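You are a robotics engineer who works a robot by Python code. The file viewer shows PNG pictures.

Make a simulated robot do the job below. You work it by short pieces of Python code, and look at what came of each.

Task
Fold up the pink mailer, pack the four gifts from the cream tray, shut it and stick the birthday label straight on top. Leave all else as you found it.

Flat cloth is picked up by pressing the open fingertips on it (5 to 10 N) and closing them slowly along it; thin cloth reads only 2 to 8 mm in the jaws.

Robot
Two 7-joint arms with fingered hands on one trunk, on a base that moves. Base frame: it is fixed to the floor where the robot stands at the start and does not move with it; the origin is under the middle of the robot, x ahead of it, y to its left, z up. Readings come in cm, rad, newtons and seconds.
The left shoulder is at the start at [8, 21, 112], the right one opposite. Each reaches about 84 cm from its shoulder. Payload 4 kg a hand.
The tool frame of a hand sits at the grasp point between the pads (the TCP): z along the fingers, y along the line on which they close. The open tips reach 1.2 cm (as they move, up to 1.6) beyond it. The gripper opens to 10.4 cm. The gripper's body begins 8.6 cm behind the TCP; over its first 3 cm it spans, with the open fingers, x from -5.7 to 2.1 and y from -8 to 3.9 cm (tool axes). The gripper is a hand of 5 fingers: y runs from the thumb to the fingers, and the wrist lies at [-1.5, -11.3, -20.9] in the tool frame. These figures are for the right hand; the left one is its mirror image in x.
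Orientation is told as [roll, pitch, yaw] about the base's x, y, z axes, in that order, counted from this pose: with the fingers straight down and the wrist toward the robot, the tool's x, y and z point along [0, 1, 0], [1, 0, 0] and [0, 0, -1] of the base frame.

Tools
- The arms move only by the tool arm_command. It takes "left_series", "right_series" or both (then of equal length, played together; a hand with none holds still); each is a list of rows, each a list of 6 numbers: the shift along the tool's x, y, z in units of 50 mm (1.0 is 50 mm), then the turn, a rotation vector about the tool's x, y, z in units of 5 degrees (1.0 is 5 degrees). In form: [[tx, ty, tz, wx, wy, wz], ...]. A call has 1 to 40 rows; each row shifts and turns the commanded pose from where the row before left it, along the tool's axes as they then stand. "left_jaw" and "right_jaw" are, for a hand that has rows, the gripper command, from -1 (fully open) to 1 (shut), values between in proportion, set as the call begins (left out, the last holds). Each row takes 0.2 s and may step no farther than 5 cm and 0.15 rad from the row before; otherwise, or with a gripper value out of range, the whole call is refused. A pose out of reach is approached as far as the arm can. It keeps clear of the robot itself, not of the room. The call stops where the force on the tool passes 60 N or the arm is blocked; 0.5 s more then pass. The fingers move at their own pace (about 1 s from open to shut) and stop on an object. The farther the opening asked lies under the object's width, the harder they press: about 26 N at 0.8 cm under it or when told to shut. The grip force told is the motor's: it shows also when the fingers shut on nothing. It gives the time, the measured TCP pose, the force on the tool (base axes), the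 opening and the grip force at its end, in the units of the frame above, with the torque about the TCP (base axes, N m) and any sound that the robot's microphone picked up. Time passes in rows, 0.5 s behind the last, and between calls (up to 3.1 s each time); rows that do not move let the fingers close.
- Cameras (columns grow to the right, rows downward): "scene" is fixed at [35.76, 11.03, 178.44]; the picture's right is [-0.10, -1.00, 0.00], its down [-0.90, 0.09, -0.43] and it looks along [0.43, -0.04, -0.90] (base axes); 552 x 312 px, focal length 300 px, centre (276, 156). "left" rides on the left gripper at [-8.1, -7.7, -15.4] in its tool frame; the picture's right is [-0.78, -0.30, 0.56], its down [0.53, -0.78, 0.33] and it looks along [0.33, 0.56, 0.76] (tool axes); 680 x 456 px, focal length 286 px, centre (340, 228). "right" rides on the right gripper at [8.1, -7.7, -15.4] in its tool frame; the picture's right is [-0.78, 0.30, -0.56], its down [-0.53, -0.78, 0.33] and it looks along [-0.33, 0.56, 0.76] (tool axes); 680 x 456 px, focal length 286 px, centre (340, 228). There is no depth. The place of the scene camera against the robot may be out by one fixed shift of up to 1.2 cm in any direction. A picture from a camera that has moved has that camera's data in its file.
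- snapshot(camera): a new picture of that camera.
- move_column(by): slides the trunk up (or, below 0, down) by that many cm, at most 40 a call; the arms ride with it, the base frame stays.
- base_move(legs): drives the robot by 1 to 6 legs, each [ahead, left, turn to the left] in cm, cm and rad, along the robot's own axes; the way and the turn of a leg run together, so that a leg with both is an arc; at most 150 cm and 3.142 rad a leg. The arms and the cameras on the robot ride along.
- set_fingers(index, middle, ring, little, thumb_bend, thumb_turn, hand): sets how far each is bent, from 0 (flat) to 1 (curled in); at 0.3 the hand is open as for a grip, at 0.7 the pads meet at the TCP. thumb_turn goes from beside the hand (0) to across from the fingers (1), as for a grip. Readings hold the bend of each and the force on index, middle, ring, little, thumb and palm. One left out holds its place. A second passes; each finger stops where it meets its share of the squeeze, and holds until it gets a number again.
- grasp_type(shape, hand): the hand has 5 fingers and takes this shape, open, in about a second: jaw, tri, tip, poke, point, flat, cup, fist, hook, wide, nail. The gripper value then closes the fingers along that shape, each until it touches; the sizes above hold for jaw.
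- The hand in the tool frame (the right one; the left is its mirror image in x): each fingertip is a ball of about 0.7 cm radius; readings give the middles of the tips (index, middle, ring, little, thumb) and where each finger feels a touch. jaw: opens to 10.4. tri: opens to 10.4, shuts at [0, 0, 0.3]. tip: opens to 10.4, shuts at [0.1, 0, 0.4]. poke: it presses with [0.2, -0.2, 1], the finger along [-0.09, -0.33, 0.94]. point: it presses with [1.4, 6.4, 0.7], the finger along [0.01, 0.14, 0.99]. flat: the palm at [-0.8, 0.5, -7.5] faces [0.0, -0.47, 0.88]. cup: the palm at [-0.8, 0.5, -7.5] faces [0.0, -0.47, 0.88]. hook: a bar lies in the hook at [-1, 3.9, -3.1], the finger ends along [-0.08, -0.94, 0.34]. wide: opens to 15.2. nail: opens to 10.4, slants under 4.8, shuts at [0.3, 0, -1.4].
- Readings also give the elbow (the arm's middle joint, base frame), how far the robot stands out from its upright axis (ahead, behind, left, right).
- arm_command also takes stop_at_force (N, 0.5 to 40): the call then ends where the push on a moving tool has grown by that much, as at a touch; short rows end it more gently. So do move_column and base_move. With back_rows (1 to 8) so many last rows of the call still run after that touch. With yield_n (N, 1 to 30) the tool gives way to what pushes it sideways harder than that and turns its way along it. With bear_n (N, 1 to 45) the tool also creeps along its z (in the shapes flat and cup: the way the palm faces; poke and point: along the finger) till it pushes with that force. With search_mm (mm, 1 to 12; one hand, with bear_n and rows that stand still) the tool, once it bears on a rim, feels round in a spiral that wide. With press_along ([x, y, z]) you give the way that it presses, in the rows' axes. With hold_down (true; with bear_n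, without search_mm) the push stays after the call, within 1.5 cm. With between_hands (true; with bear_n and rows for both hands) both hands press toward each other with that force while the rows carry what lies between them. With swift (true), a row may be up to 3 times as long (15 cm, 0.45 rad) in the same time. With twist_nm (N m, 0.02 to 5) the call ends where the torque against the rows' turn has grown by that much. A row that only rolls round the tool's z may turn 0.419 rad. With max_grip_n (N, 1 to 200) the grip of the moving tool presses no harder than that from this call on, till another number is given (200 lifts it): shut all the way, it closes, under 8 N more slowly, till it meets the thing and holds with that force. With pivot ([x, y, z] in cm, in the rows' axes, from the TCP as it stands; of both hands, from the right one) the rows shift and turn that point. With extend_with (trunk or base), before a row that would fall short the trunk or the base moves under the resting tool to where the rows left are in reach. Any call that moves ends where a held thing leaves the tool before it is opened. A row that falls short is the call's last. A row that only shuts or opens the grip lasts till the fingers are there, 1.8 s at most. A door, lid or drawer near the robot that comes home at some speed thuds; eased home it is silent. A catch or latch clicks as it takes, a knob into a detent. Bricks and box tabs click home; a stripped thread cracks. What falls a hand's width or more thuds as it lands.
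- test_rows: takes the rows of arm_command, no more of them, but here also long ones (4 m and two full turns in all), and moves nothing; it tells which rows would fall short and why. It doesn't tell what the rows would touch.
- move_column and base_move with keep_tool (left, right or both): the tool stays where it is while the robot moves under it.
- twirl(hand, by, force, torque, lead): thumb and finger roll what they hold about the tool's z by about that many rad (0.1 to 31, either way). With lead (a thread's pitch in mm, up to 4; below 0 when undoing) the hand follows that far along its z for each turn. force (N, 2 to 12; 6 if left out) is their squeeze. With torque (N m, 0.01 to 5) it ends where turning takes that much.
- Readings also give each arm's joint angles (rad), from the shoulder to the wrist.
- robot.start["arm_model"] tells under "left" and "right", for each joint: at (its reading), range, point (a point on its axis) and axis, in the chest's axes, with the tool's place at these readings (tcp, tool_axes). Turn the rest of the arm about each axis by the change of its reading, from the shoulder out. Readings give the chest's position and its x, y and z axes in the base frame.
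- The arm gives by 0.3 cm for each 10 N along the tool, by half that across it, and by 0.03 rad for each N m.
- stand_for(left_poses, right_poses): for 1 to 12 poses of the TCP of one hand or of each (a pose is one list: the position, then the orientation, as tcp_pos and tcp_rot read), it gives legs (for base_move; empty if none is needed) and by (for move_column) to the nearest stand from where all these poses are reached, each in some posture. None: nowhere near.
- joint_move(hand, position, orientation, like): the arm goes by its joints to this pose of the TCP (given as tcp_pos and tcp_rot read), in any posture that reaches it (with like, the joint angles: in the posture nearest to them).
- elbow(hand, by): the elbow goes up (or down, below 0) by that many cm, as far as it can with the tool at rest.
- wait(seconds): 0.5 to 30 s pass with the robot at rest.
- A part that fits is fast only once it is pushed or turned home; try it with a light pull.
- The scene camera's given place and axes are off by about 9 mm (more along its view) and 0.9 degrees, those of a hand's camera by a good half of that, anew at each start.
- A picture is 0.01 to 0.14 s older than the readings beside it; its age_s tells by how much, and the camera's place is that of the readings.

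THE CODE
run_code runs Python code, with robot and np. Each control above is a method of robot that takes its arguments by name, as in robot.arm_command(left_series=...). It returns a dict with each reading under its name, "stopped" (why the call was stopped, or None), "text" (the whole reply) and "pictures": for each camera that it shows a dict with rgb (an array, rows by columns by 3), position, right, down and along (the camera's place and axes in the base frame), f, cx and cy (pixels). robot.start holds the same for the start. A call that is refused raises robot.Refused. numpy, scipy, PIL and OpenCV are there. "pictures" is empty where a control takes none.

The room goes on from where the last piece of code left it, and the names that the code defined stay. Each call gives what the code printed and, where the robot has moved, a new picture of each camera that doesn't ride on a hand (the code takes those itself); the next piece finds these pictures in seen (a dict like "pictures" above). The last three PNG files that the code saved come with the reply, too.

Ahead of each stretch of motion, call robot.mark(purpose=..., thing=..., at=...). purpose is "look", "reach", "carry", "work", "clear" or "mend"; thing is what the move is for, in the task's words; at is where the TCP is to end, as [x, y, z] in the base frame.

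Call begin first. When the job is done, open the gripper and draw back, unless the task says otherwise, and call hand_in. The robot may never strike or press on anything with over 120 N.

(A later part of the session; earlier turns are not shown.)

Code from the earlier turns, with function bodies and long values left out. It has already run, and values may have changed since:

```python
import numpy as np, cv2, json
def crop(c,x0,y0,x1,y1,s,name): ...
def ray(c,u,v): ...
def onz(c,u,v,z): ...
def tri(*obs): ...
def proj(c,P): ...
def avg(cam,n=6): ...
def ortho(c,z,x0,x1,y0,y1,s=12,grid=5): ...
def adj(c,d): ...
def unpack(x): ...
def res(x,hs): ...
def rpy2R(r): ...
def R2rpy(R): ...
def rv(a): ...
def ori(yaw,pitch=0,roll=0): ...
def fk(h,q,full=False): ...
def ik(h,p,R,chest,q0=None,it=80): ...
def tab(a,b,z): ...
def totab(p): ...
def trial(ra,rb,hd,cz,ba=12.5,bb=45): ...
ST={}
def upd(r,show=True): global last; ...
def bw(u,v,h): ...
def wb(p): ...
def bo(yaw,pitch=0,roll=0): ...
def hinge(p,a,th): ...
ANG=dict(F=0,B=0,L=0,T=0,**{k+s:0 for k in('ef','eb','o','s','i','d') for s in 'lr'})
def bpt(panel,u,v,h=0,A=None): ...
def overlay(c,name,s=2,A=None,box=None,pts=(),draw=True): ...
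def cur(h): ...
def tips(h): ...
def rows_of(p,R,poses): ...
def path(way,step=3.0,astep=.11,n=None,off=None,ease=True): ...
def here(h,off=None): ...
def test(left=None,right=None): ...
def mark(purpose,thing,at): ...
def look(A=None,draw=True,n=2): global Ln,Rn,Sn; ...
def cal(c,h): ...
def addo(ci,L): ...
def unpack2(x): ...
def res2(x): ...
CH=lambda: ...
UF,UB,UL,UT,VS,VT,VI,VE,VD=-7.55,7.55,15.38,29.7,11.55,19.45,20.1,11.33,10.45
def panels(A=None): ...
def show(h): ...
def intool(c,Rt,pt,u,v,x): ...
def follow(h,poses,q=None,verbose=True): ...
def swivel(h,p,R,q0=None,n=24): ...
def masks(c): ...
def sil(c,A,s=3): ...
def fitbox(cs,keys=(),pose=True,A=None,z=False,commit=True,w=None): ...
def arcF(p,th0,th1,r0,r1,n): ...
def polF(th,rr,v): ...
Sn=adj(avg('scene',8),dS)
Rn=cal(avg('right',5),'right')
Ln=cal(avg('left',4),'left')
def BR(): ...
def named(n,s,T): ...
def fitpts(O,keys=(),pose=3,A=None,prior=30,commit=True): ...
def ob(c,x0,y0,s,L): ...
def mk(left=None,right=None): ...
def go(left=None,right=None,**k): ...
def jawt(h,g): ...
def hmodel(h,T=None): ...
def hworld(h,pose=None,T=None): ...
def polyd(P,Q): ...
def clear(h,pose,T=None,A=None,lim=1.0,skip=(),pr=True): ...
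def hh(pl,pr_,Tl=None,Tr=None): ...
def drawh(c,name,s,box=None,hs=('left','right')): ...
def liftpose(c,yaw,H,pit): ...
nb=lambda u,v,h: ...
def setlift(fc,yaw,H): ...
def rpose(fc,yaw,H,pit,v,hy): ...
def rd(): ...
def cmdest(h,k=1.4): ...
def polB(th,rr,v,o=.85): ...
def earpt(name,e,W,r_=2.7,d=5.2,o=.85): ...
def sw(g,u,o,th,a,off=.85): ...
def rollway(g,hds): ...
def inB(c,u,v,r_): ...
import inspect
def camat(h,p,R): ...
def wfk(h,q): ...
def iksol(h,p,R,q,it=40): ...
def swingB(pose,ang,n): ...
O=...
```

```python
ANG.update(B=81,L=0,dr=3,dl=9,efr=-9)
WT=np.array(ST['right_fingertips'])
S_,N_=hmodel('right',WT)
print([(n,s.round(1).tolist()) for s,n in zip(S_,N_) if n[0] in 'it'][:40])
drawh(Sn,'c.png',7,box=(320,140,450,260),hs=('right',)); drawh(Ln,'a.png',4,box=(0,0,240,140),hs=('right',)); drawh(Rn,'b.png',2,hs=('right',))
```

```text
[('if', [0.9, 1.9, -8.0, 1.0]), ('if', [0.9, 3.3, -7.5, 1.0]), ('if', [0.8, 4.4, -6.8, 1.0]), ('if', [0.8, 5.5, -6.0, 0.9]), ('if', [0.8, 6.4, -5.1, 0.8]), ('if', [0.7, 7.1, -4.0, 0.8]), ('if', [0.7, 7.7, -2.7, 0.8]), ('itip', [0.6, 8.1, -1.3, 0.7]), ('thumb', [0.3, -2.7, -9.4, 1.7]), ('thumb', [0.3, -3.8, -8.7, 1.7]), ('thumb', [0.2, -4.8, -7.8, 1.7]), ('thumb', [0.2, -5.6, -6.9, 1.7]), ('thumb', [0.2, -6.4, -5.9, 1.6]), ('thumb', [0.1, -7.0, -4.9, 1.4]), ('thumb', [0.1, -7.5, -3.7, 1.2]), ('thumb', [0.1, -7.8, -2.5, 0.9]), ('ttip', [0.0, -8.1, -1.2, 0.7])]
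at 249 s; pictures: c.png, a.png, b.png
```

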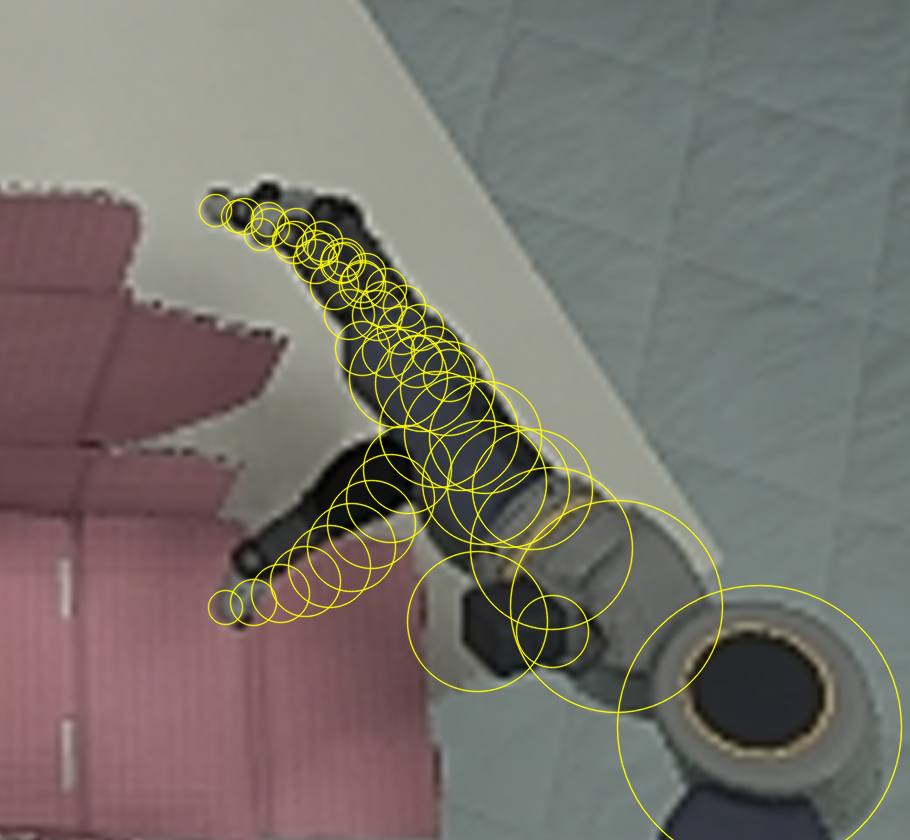

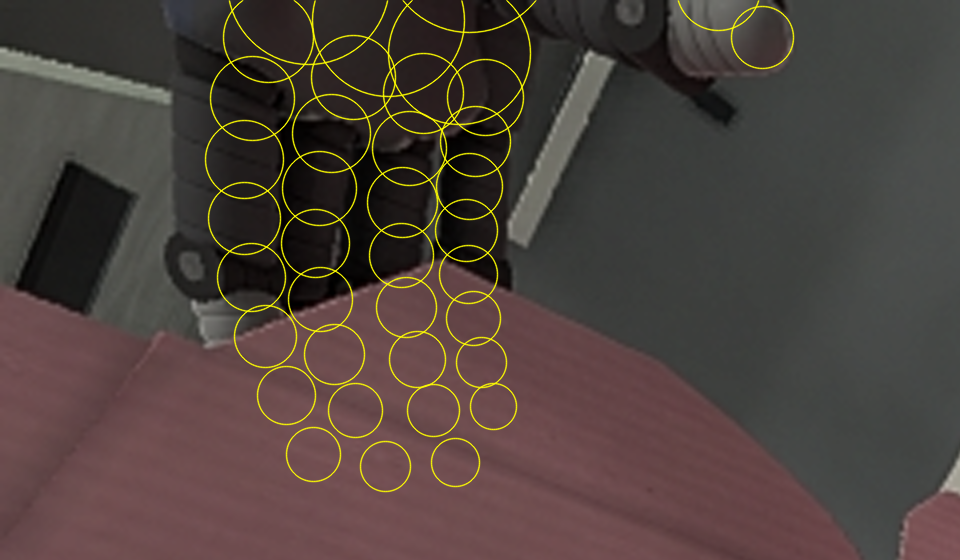

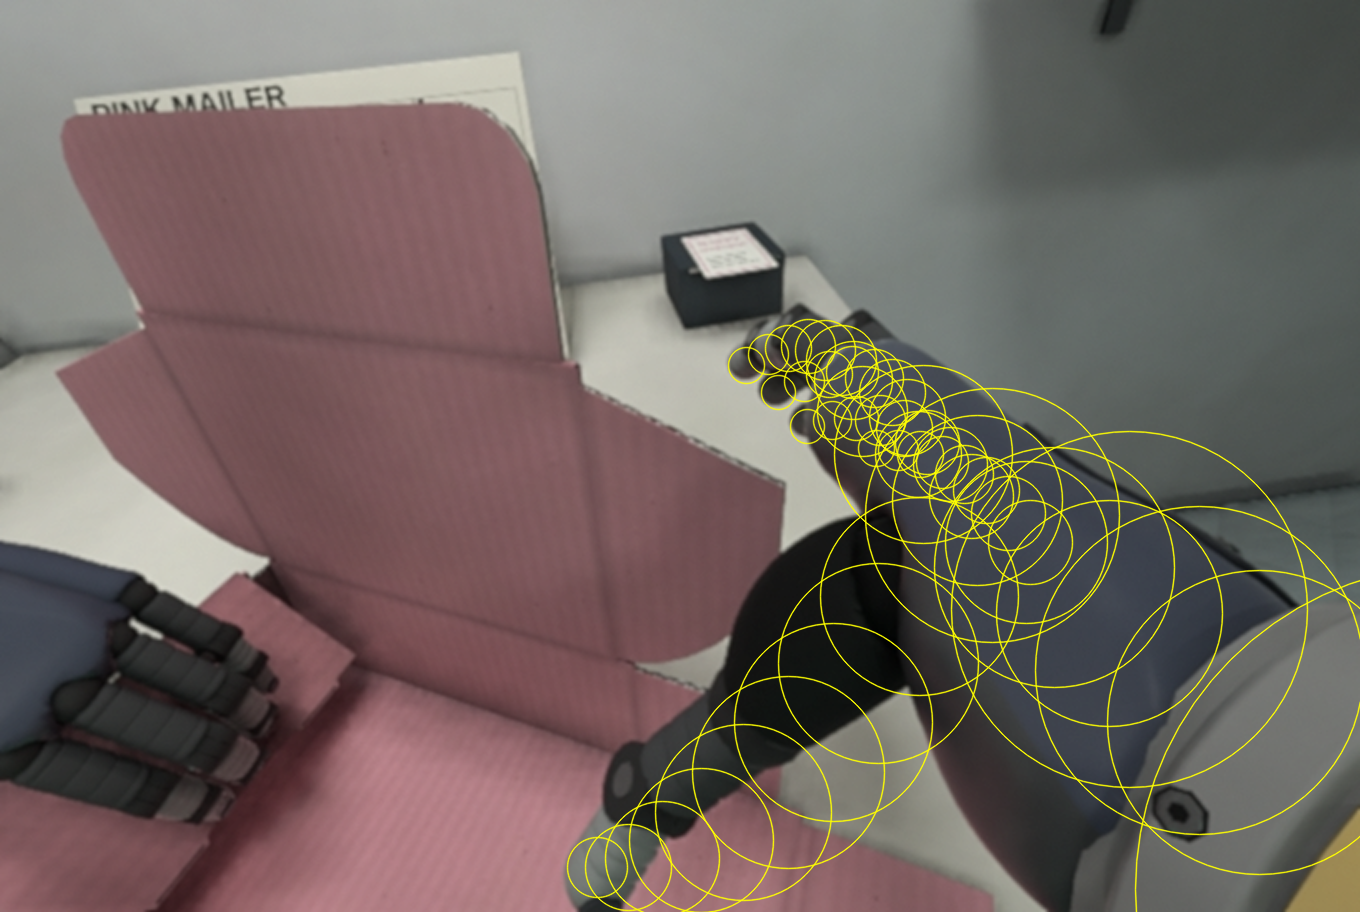

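```python
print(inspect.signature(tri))
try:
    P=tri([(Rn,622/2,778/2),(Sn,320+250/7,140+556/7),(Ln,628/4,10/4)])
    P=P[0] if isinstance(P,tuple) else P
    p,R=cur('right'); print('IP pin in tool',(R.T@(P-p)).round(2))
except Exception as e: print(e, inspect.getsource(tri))
WI=WT[0]
def ep(e,d=4.6,r_=6.1,W=81,o=.9):
    A=dict(ebr=e,B=W); return bpt('ebr',7.55+r_,-(VE+d),-o,A),A
way=[here('right',WI),(bw(13.0,-19.0,14.5),bo(-6,3,36)),(bw(11.4,-17.6,7.6),bo(-11,13,29)),(ep(0,o=1.2)[0],bo(-13,15,27)),(ep(25)[0],bo(-15,15,25)),(ep(48,d=4.7)[0],bo(-15,12,23))]
for w in way: print(wb(w[0]).round(1),'thumb',wb(w[0]+w[1]@(WT[4]-WI)).round(1))
ps=path(way,off=WI,step=2.2,astep=.1); print(len(ps))
for x in ps:
    i=wb(x[0]+x[1]@WI); e=max(0,np.degrees(np.arctan2(9.5-i[0],-11.33-i[1]))*.98)
    print(i.round(1),clear('right',x,WT,A=dict(ebr=e),lim=1.2,pr=False))
o=follow('right',ps)
print(hh(cur('left'),ps[-1],np.array(ST['left_fingertips']),WT))
```

```text
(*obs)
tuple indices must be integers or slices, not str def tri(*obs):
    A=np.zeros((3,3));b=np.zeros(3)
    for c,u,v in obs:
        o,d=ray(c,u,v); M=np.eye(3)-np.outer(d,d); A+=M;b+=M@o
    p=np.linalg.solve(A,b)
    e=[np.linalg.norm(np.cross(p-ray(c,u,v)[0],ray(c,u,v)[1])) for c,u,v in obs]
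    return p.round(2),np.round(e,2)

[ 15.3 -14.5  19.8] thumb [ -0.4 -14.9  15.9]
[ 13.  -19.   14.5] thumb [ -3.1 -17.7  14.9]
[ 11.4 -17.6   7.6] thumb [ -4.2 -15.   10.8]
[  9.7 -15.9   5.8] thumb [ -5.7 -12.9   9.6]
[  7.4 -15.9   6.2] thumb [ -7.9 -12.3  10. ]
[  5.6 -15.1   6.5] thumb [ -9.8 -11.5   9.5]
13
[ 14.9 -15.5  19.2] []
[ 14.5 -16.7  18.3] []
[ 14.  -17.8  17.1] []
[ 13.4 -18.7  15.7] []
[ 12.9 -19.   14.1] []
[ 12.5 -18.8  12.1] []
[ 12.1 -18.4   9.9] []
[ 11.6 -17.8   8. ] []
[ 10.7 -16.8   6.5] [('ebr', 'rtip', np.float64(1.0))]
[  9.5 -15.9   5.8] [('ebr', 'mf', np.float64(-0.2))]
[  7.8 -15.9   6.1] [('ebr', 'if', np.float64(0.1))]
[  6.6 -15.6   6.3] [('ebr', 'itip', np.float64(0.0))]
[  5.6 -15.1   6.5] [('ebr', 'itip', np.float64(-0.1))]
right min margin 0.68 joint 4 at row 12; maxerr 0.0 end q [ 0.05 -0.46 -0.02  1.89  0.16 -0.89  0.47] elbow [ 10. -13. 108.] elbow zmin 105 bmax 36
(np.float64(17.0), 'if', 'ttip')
at 249 s; pictures: none, as the robot has not moved
```

```python
P=tri((Rn,622/2,778/2),(Sn,320+250/7,140+556/7),(Ln,628/4,10/4)); p,R=cur('right'); print('IP pin in tool',(R.T@(P[0]-p)).round(2),P[1])
t=robot.test_rows(**mk(None,ps)); print(t['text'])
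mark('work','pink mailer (fold the right back ear in, span both walls)',ps[-1][0])
go(right=ps)
show('left')
ANG.update(ebr=48)
look()
```

```text
IP pin in tool [ 1.   -6.17 -2.8 ] [0.19 0.16 0.06]
every row is in reach
right fingertips at the last pose, as now bent (base frame): [[58.5, -11.1, 84.7], [57.7, -12.4, 83.9], [56.7, -13.7, 83.4], [55.3, -15.9, 84.4], [43.4, -5.3, 87.7]]
t 251.9 stopped: None
right pos [50.74, -7.78, 84.8] rot [0.402, 0.206, -0.408] F [0.8, -0.9, -0.6] T [0.02, 0.04, -0.03] w 15.18 ff [1.5, 0.0, 0.0, 0.0, 0.1, 0.1]
   q [0.061, -0.464, -0.028, 1.89, 0.157, -0.878, 0.471] elbow [10.08, -12.42, 107.86] chest [17.66, 7.58, 133.79]
   touch [[0.71, 7.72, -1.66], None, None, None, None]
   box [ -2.33 -13.12   6.57] miss [-0.04 -0.01 -0.15] 0.004
left pos [55.16, 14.57, 82.4] rot [0.119, -0.069, -1.677] F [-0.9, -0.3, 11.8] T [-0.28, -0.01, -0.11] w 5.07 ff [4.7, 4.2, 0.9, 0.0, 3.1, 0.0]
   q [0.077, 0.068, -0.126, 1.396, 0.737, -1.431, -1.758] elbow [25.36, 28.7, 103.8] chest [17.66, 7.58, 133.79]
   touch [[-0.61, 3.18, 0.64], [0.75, 3.35, 1.07], [2.72, 2.51, 0.41], None, [-0.1, -2.4, 0.34]]
at 252 s; pictures: scene, a.png, b.png, c.png
```

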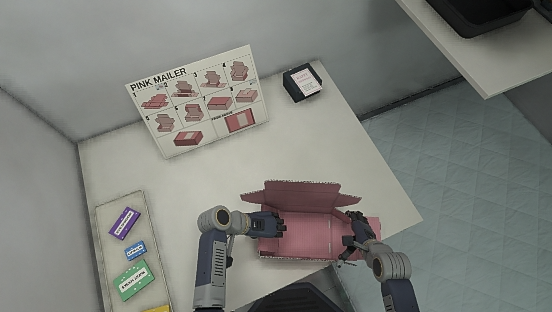

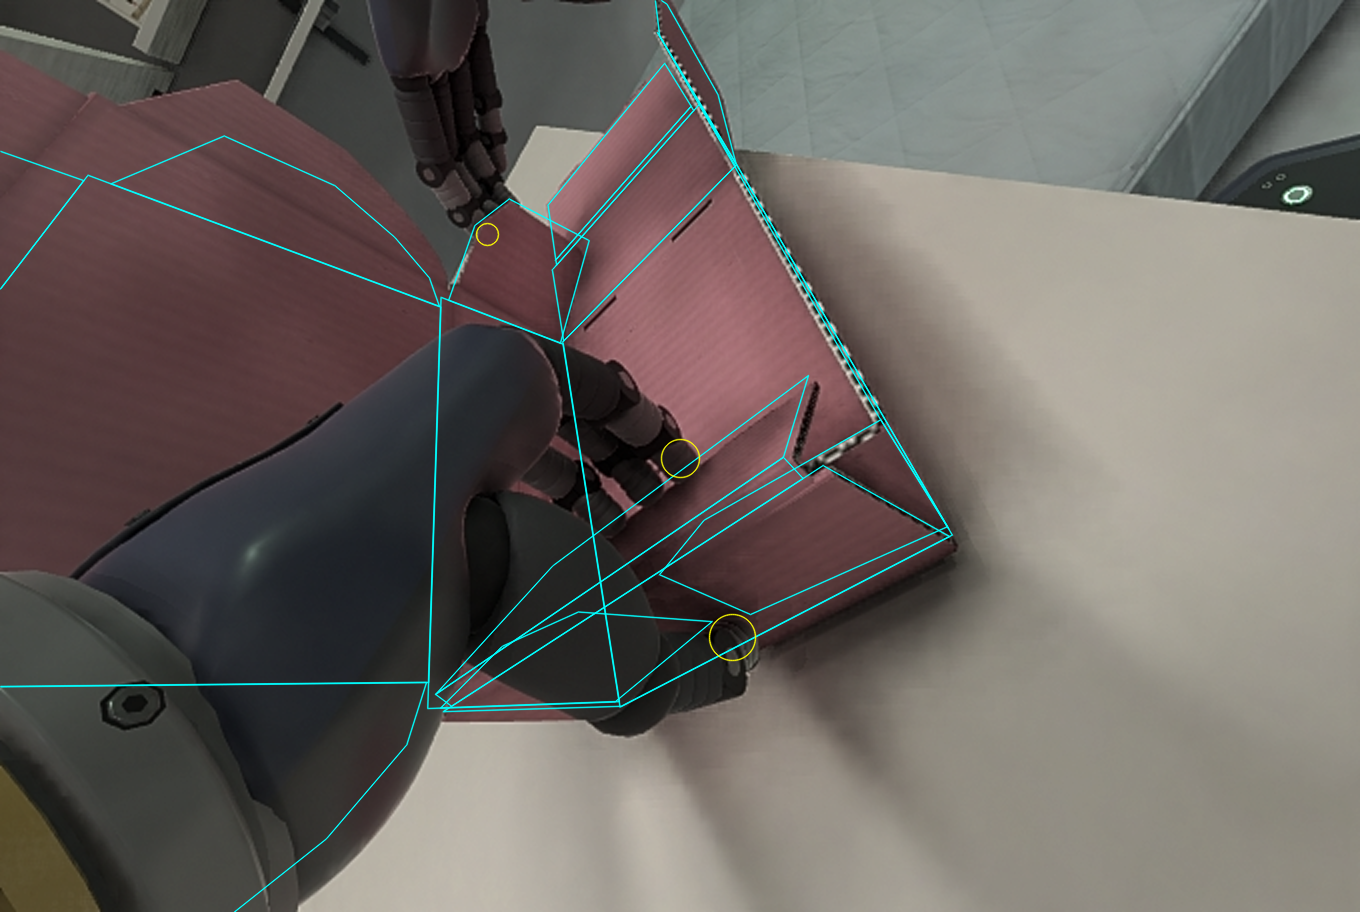

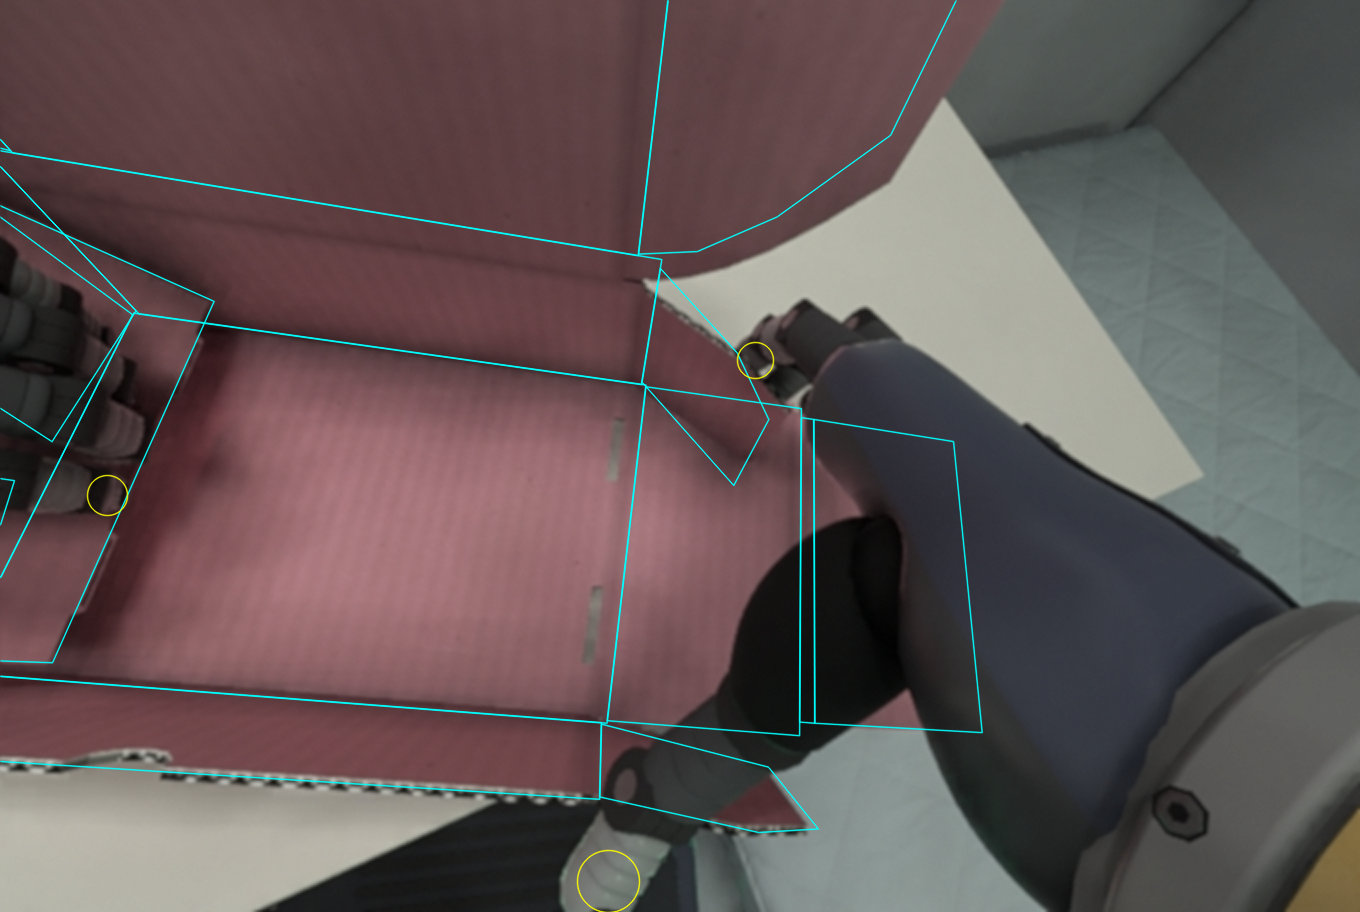

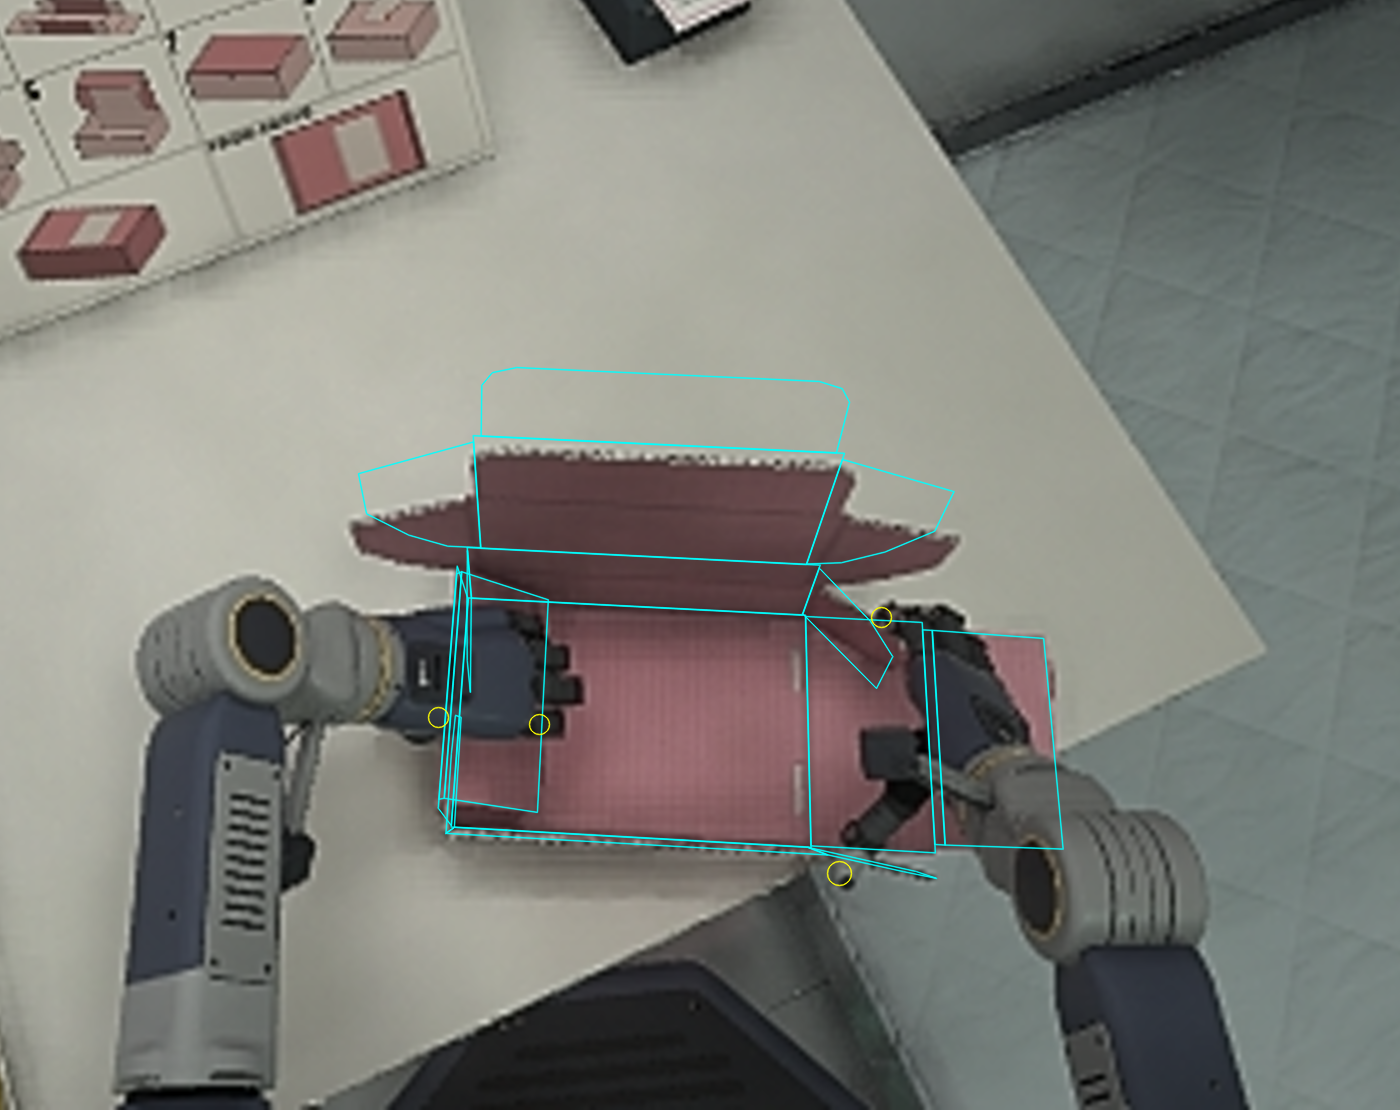

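```python
ANG.update(B=91,ebr=36,dr=0)
WT=np.array(ST['right_fingertips']); WI=WT[0]
i0,R=here('right',WI); print('index',wb(i0).round(2),'thumb',wb(tips('right')[4]).round(2))
ps=path([(i0,R),(i0+BR()@np.array([.2,0,0.0]),bo(-15,3.5,23))],off=WI,n=6,ease=False)
mark('work','pink mailer (front wall upright)',ps[-1][0])
go(right=ps,stop_at_force=2.5)
print('index',wb(tips('right')[0]).round(2),'thumb',wb(tips('right')[4]).round(2))
if ST['right_finger forces'][4]>0.5:
    pl,Rl=cur('left')
    go(left=path([(pl,Rl),(pl+[0,0,.75],Rl)],n=2,ease=False),left_jaw=-0.04)
    show('right')
look()
```

```text
index [  5.86 -15.39   6.45] thumb [-10.05 -11.68   9.54]
t 253.6 stopped: None
right pos [51.08, -8.13, 83.78] rot [0.4, 0.067, -0.407] F [0.7, -1.8, 1.7] T [0.05, 0.06, -0.06] w 15.18 ff [1.2, 0.0, 0.1, 0.1, 1.2, 0.1]
   q [0.07, -0.536, -0.063, 1.843, 0.091, -0.628, 0.469] elbow [8.22, -12.52, 108.98] chest [17.64, 7.58, 133.8]
   touch [[0.78, 7.52, -2.05], None, None, None, [-0.07, -7.23, -1.38]]
   box [ -1.94 -13.42   5.55] miss [ 0.08 -0.28  0.21] 0.006
index [  6.02 -15.61   6.5 ] thumb [-10.11 -11.66   7.63]
t 255.1 stopped: None
left pos [55.13, 14.65, 82.81] rot [0.119, -0.06, -1.671] F [-0.2, -0.9, 1.5] T [-0.04, -0.01, 0.03] w 5.4 ff [0.9, 0.2, 0.1, 0.0, 0.1, 0.2]
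   q [0.077, 0.058, -0.126, 1.424, 0.726, -1.442, -1.74] elbow [25.2, 28.85, 103.7] chest [17.5, 7.37, 133.93]
   touch [[-0.61, 3.32, 0.85], None, None, None, None]
   box [-1.22  9.71  4.58] miss [-0.01  0.09 -0.31] 0.01
right pos [51.13, -8.08, 83.76] rot [0.399, 0.068, -0.404] F [0.7, -0.1, 1.4] T [0.03, 0.13, 0.01] w 15.15 ff [1.0, 0.0, 0.0, 0.0, 1.7, 0.0]
   q [0.07, -0.536, -0.063, 1.843, 0.093, -0.63, 0.468] elbow [8.26, -12.03, 109.2] chest [17.5, 7.37, 133.93]
   touch [[0.73, 7.44, -2.01], None, None, None, [-0.19, -7.3, -1.44]]
at 255 s; pictures: scene, a.png, b.png, c.png
```

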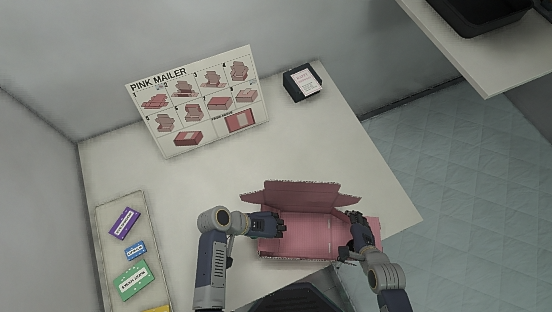

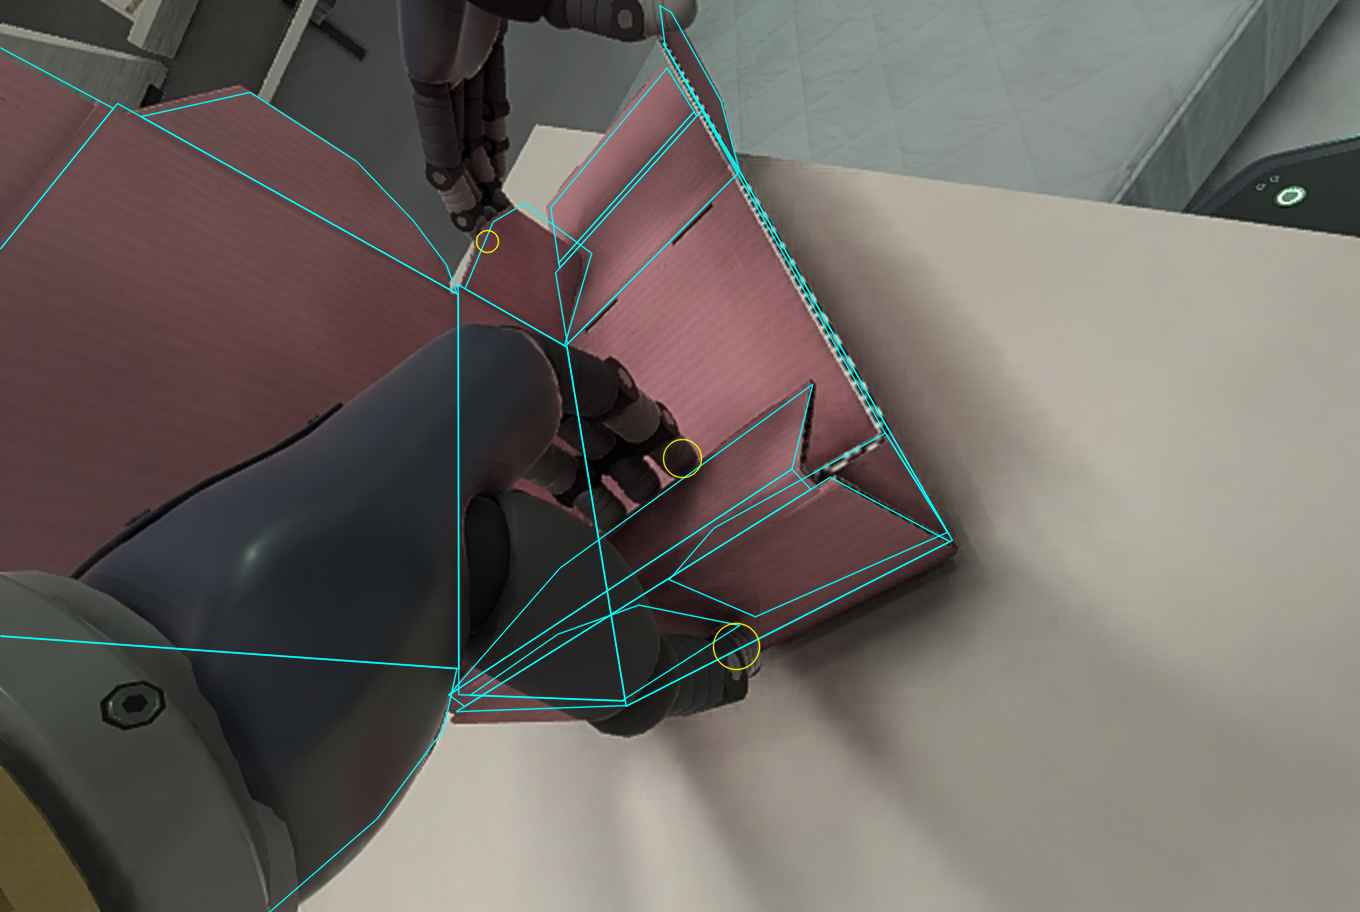

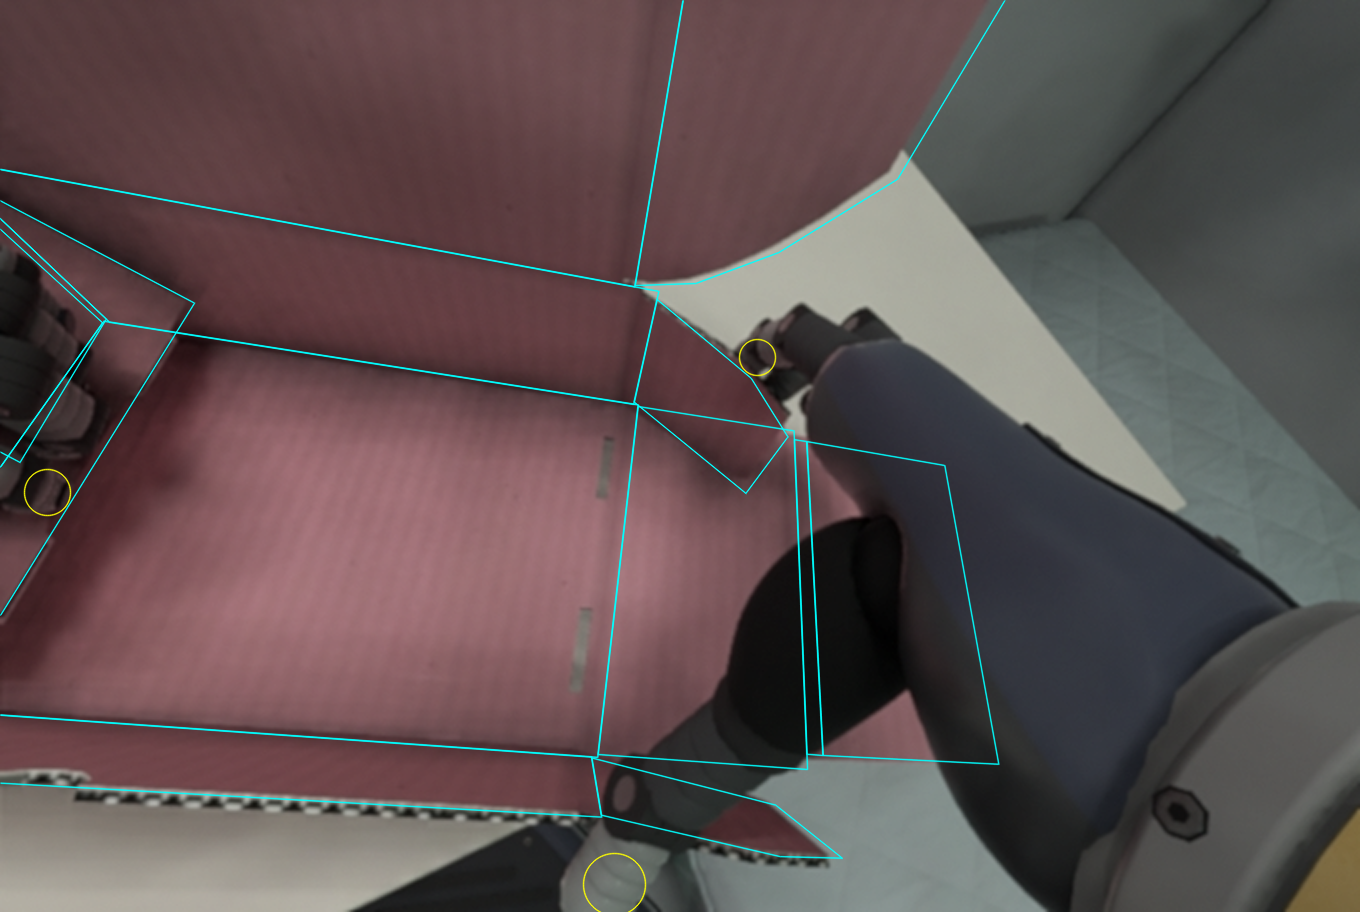

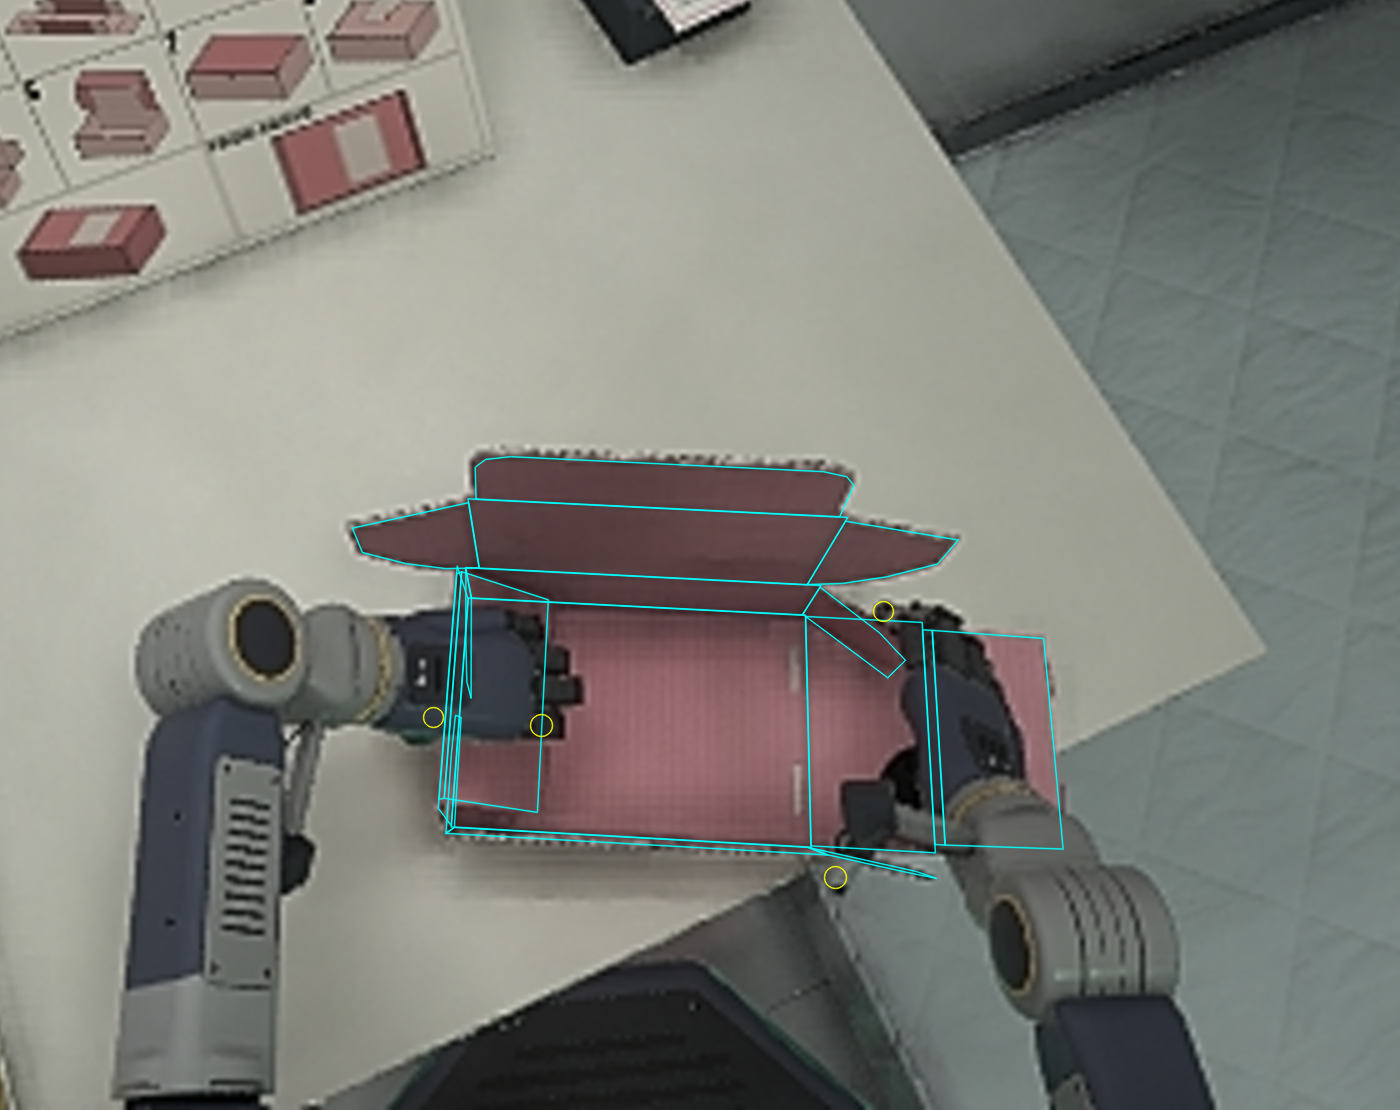

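```python
i0,R=here('right',WI)
ps=path([(i0,R),(i0+BR()@np.array([.35,0,0.05]),bo(-15,4.9,23))],off=WI,n=3,ease=False)
mark('work','pink mailer (both walls upright)',ps[-1][0])
go(right=ps,right_jaw=-0.73,max_grip_n=8)
print(ST['right_fingertips']); print('index',wb(tips('right')[0]).round(2),'thumb',wb(tips('right')[4]).round(2)); show('left')
ANG.update(F=88,ebr=45)
look()
```

```text
t 256.2 stopped: None
right pos [51.27, -8.02, 83.96] rot [0.403, 0.09, -0.403] F [0.4, -0.8, 2.2] T [0.09, 0.15, 0.02] w 14.82 ff [0.5, 0.5, 0.1, 0.0, 2.6, 0.0]
   q [0.061, -0.517, -0.049, 1.848, 0.117, -0.674, 0.461] elbow [8.83, -12.28, 108.68] chest [17.48, 7.38, 133.93]
   touch [[0.71, 7.19, -1.79], [-0.96, 7.12, -0.69], None, None, [-0.06, -7.01, -1.16]]
   box [ -1.77 -13.28   5.73] miss [-0.2   0.08  0.  ] 0.006
[[0.49, 7.99, -1.25], [-1.05, 7.69, -0.84], [-2.71, 7.46, -1.01], [-4.42, 7.2, -3.1], [0.06, -8.02, -1.18]]
index [  6.03 -15.38   6.35] thumb [ -9.5  -11.66   7.56]
left pos [55.14, 14.67, 82.82] rot [0.119, -0.06, -1.671] F [-0.3, -1.0, 0.2] T [-0.03, 0.03, 0.0] w 5.29 ff [0.9, 0.1, 0.1, 0.1, 0.4, 0.1]
   q [0.077, 0.058, -0.126, 1.424, 0.726, -1.442, -1.74] elbow [25.2, 28.85, 103.7] chest [17.48, 7.38, 133.93]
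   touch [[-0.59, 3.15, 0.83], None, None, None, [-0.11, -2.54, 0.26]]
at 256 s; pictures: scene, a.png, b.png, c.png
```

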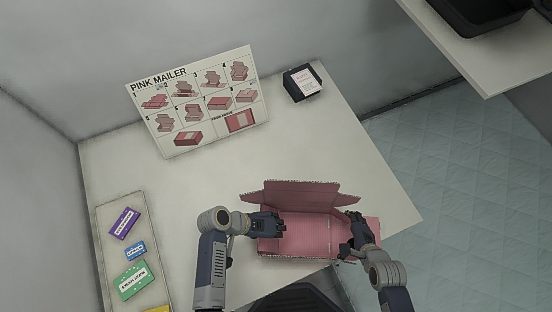

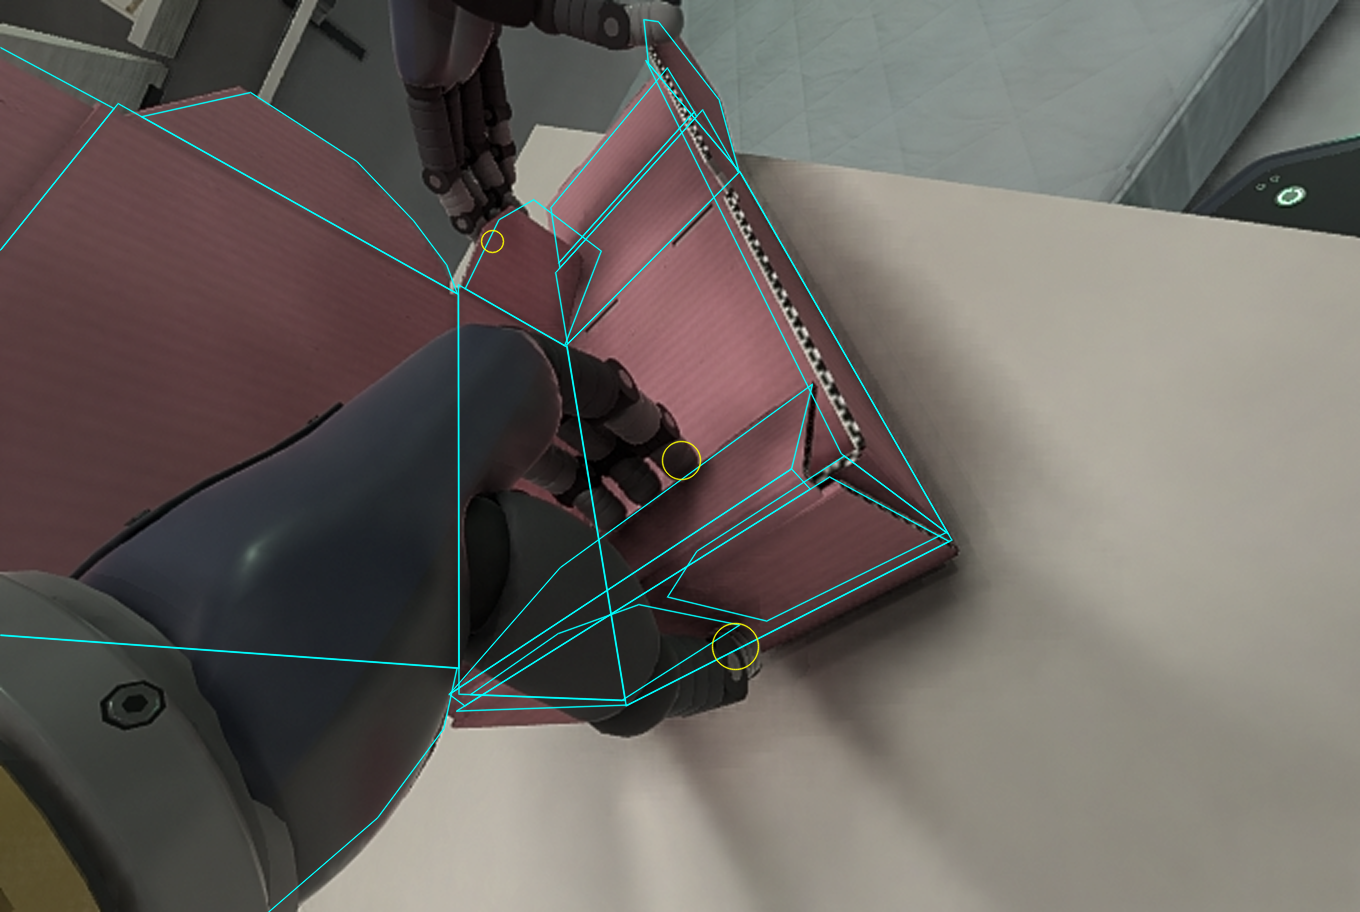

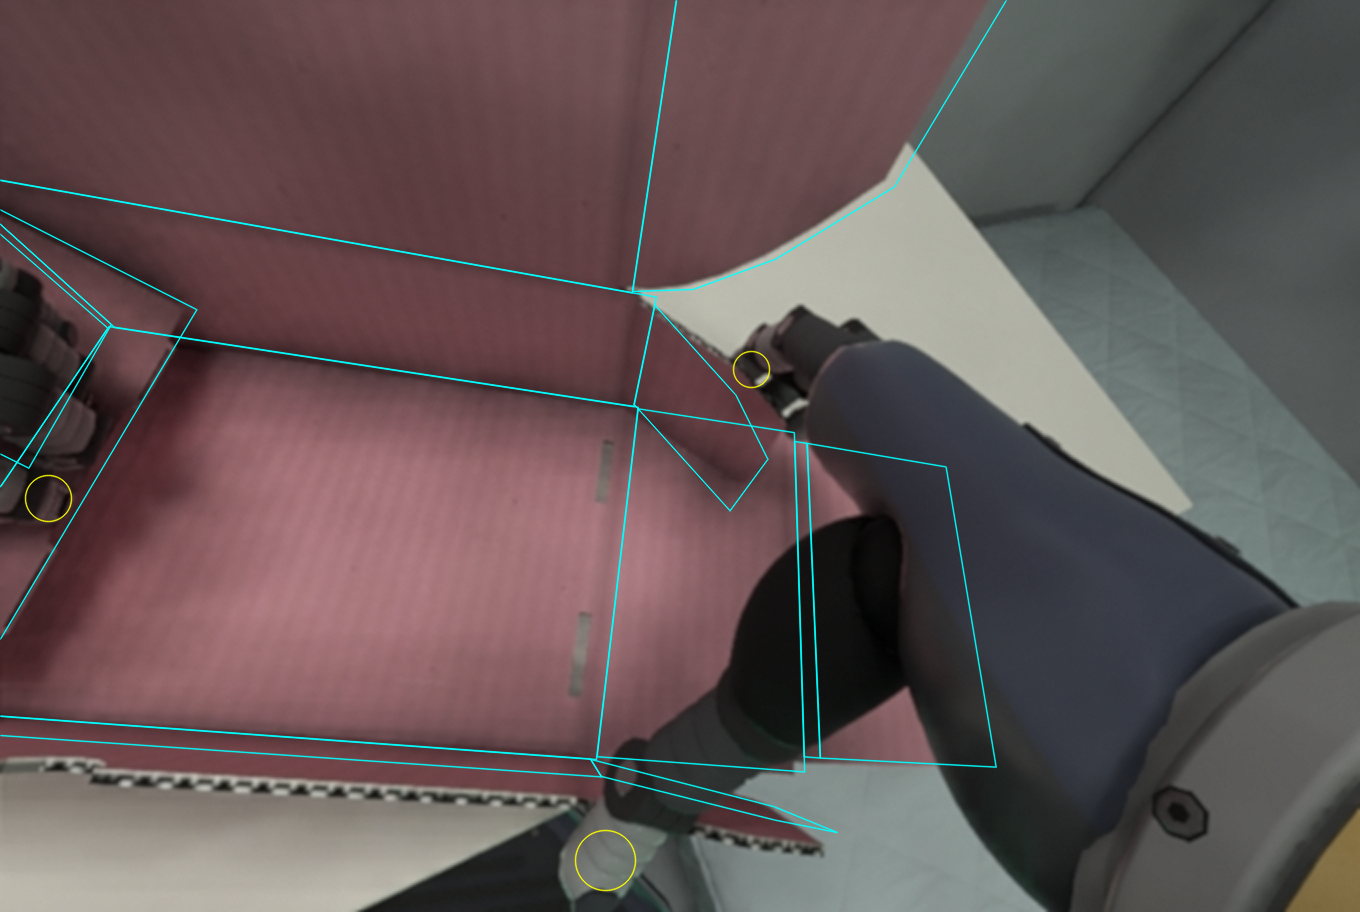

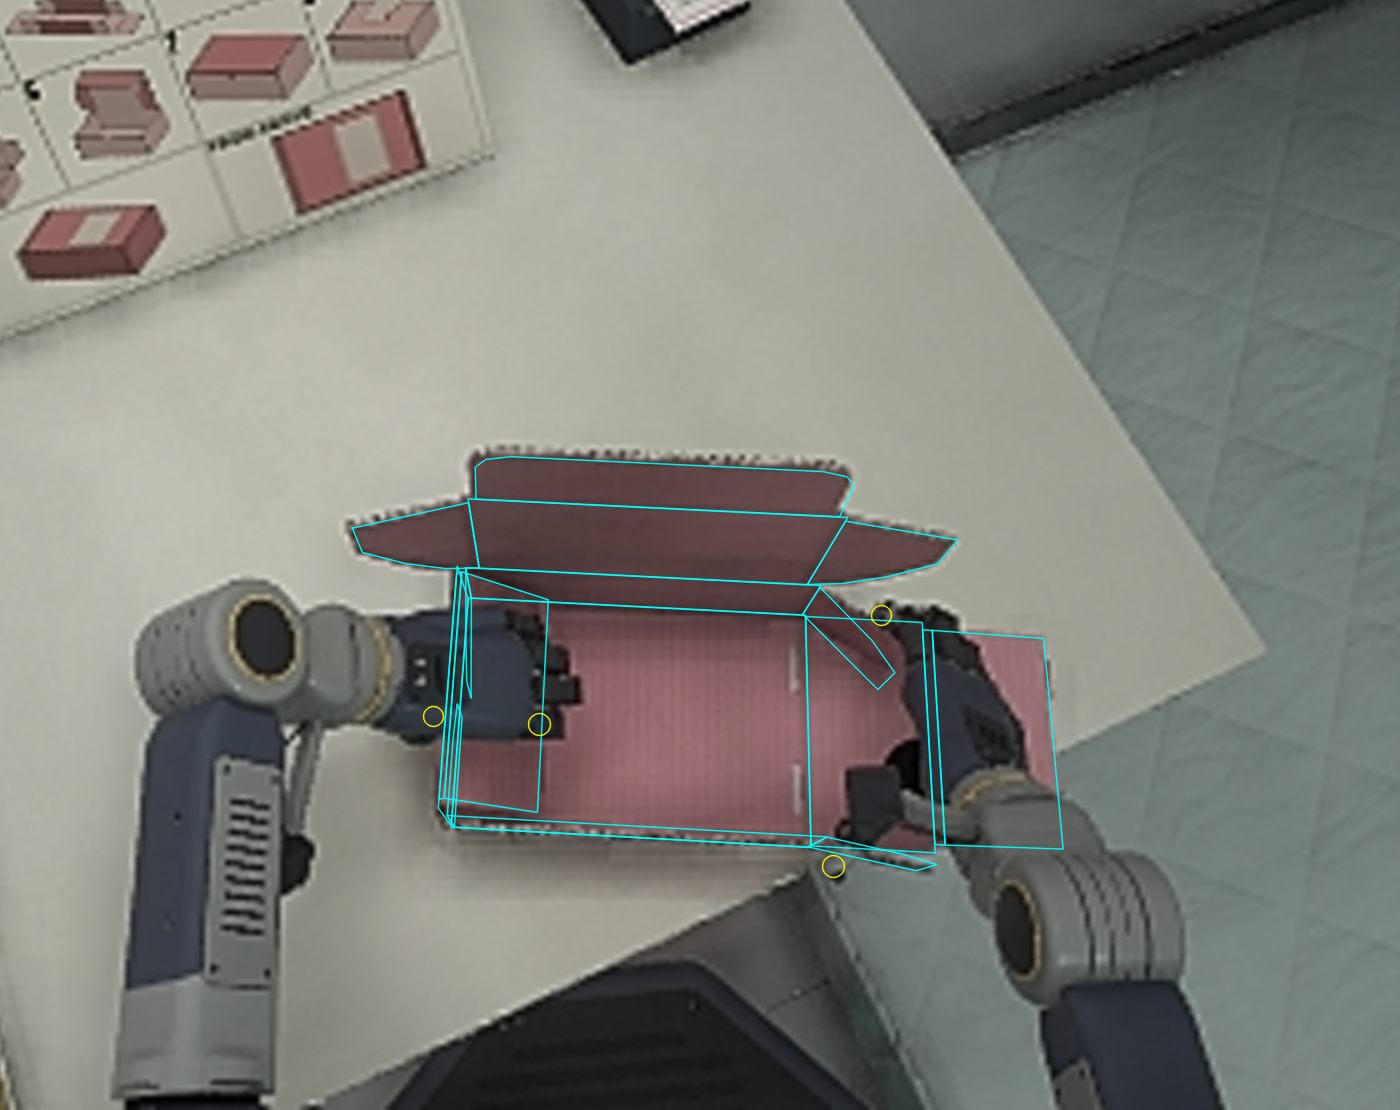

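```python
p,R=cur('right')
ps=path([(p,R),(p+BR()@np.array([.55,0,0.05]),R)],n=3,ease=False)
go(right=ps)
print('index',wb(tips('right')[0]).round(2),'thumb',wb(tips('right')[4]).round(2))
Ln=cal(avg('left',2),'left');Rn=cal(avg('right',2),'right')
ANG.update(F=89,ebr=33)
overlay(Ln,'a.png',2);overlay(Rn,'b.png',2)
```

```text
t 257.3 stopped: None
right pos [51.9, -8.04, 83.95] rot [0.403, 0.09, -0.405] F [-0.8, -0.5, 3.7] T [0.05, 0.18, 0.0] w 14.6 ff [0.2, 0.4, 0.1, 0.1, 3.2, 0.0]
   q [0.065, -0.492, -0.049, 1.838, 0.115, -0.686, 0.463] elbow [9.4, -12.71, 108.35] chest [17.47, 7.39, 133.93]
   touch [None, [-1.06, 7.05, -0.6], None, None, [-0.17, -7.03, -1.19]]
   box [ -1.14 -13.21   5.72] miss [ 0.09  0.06 -0.06] 0.002
index [  6.48 -15.17   6.39] thumb [ -8.93 -11.59   7.69]
at 257 s; pictures: scene, a.png, b.png
```

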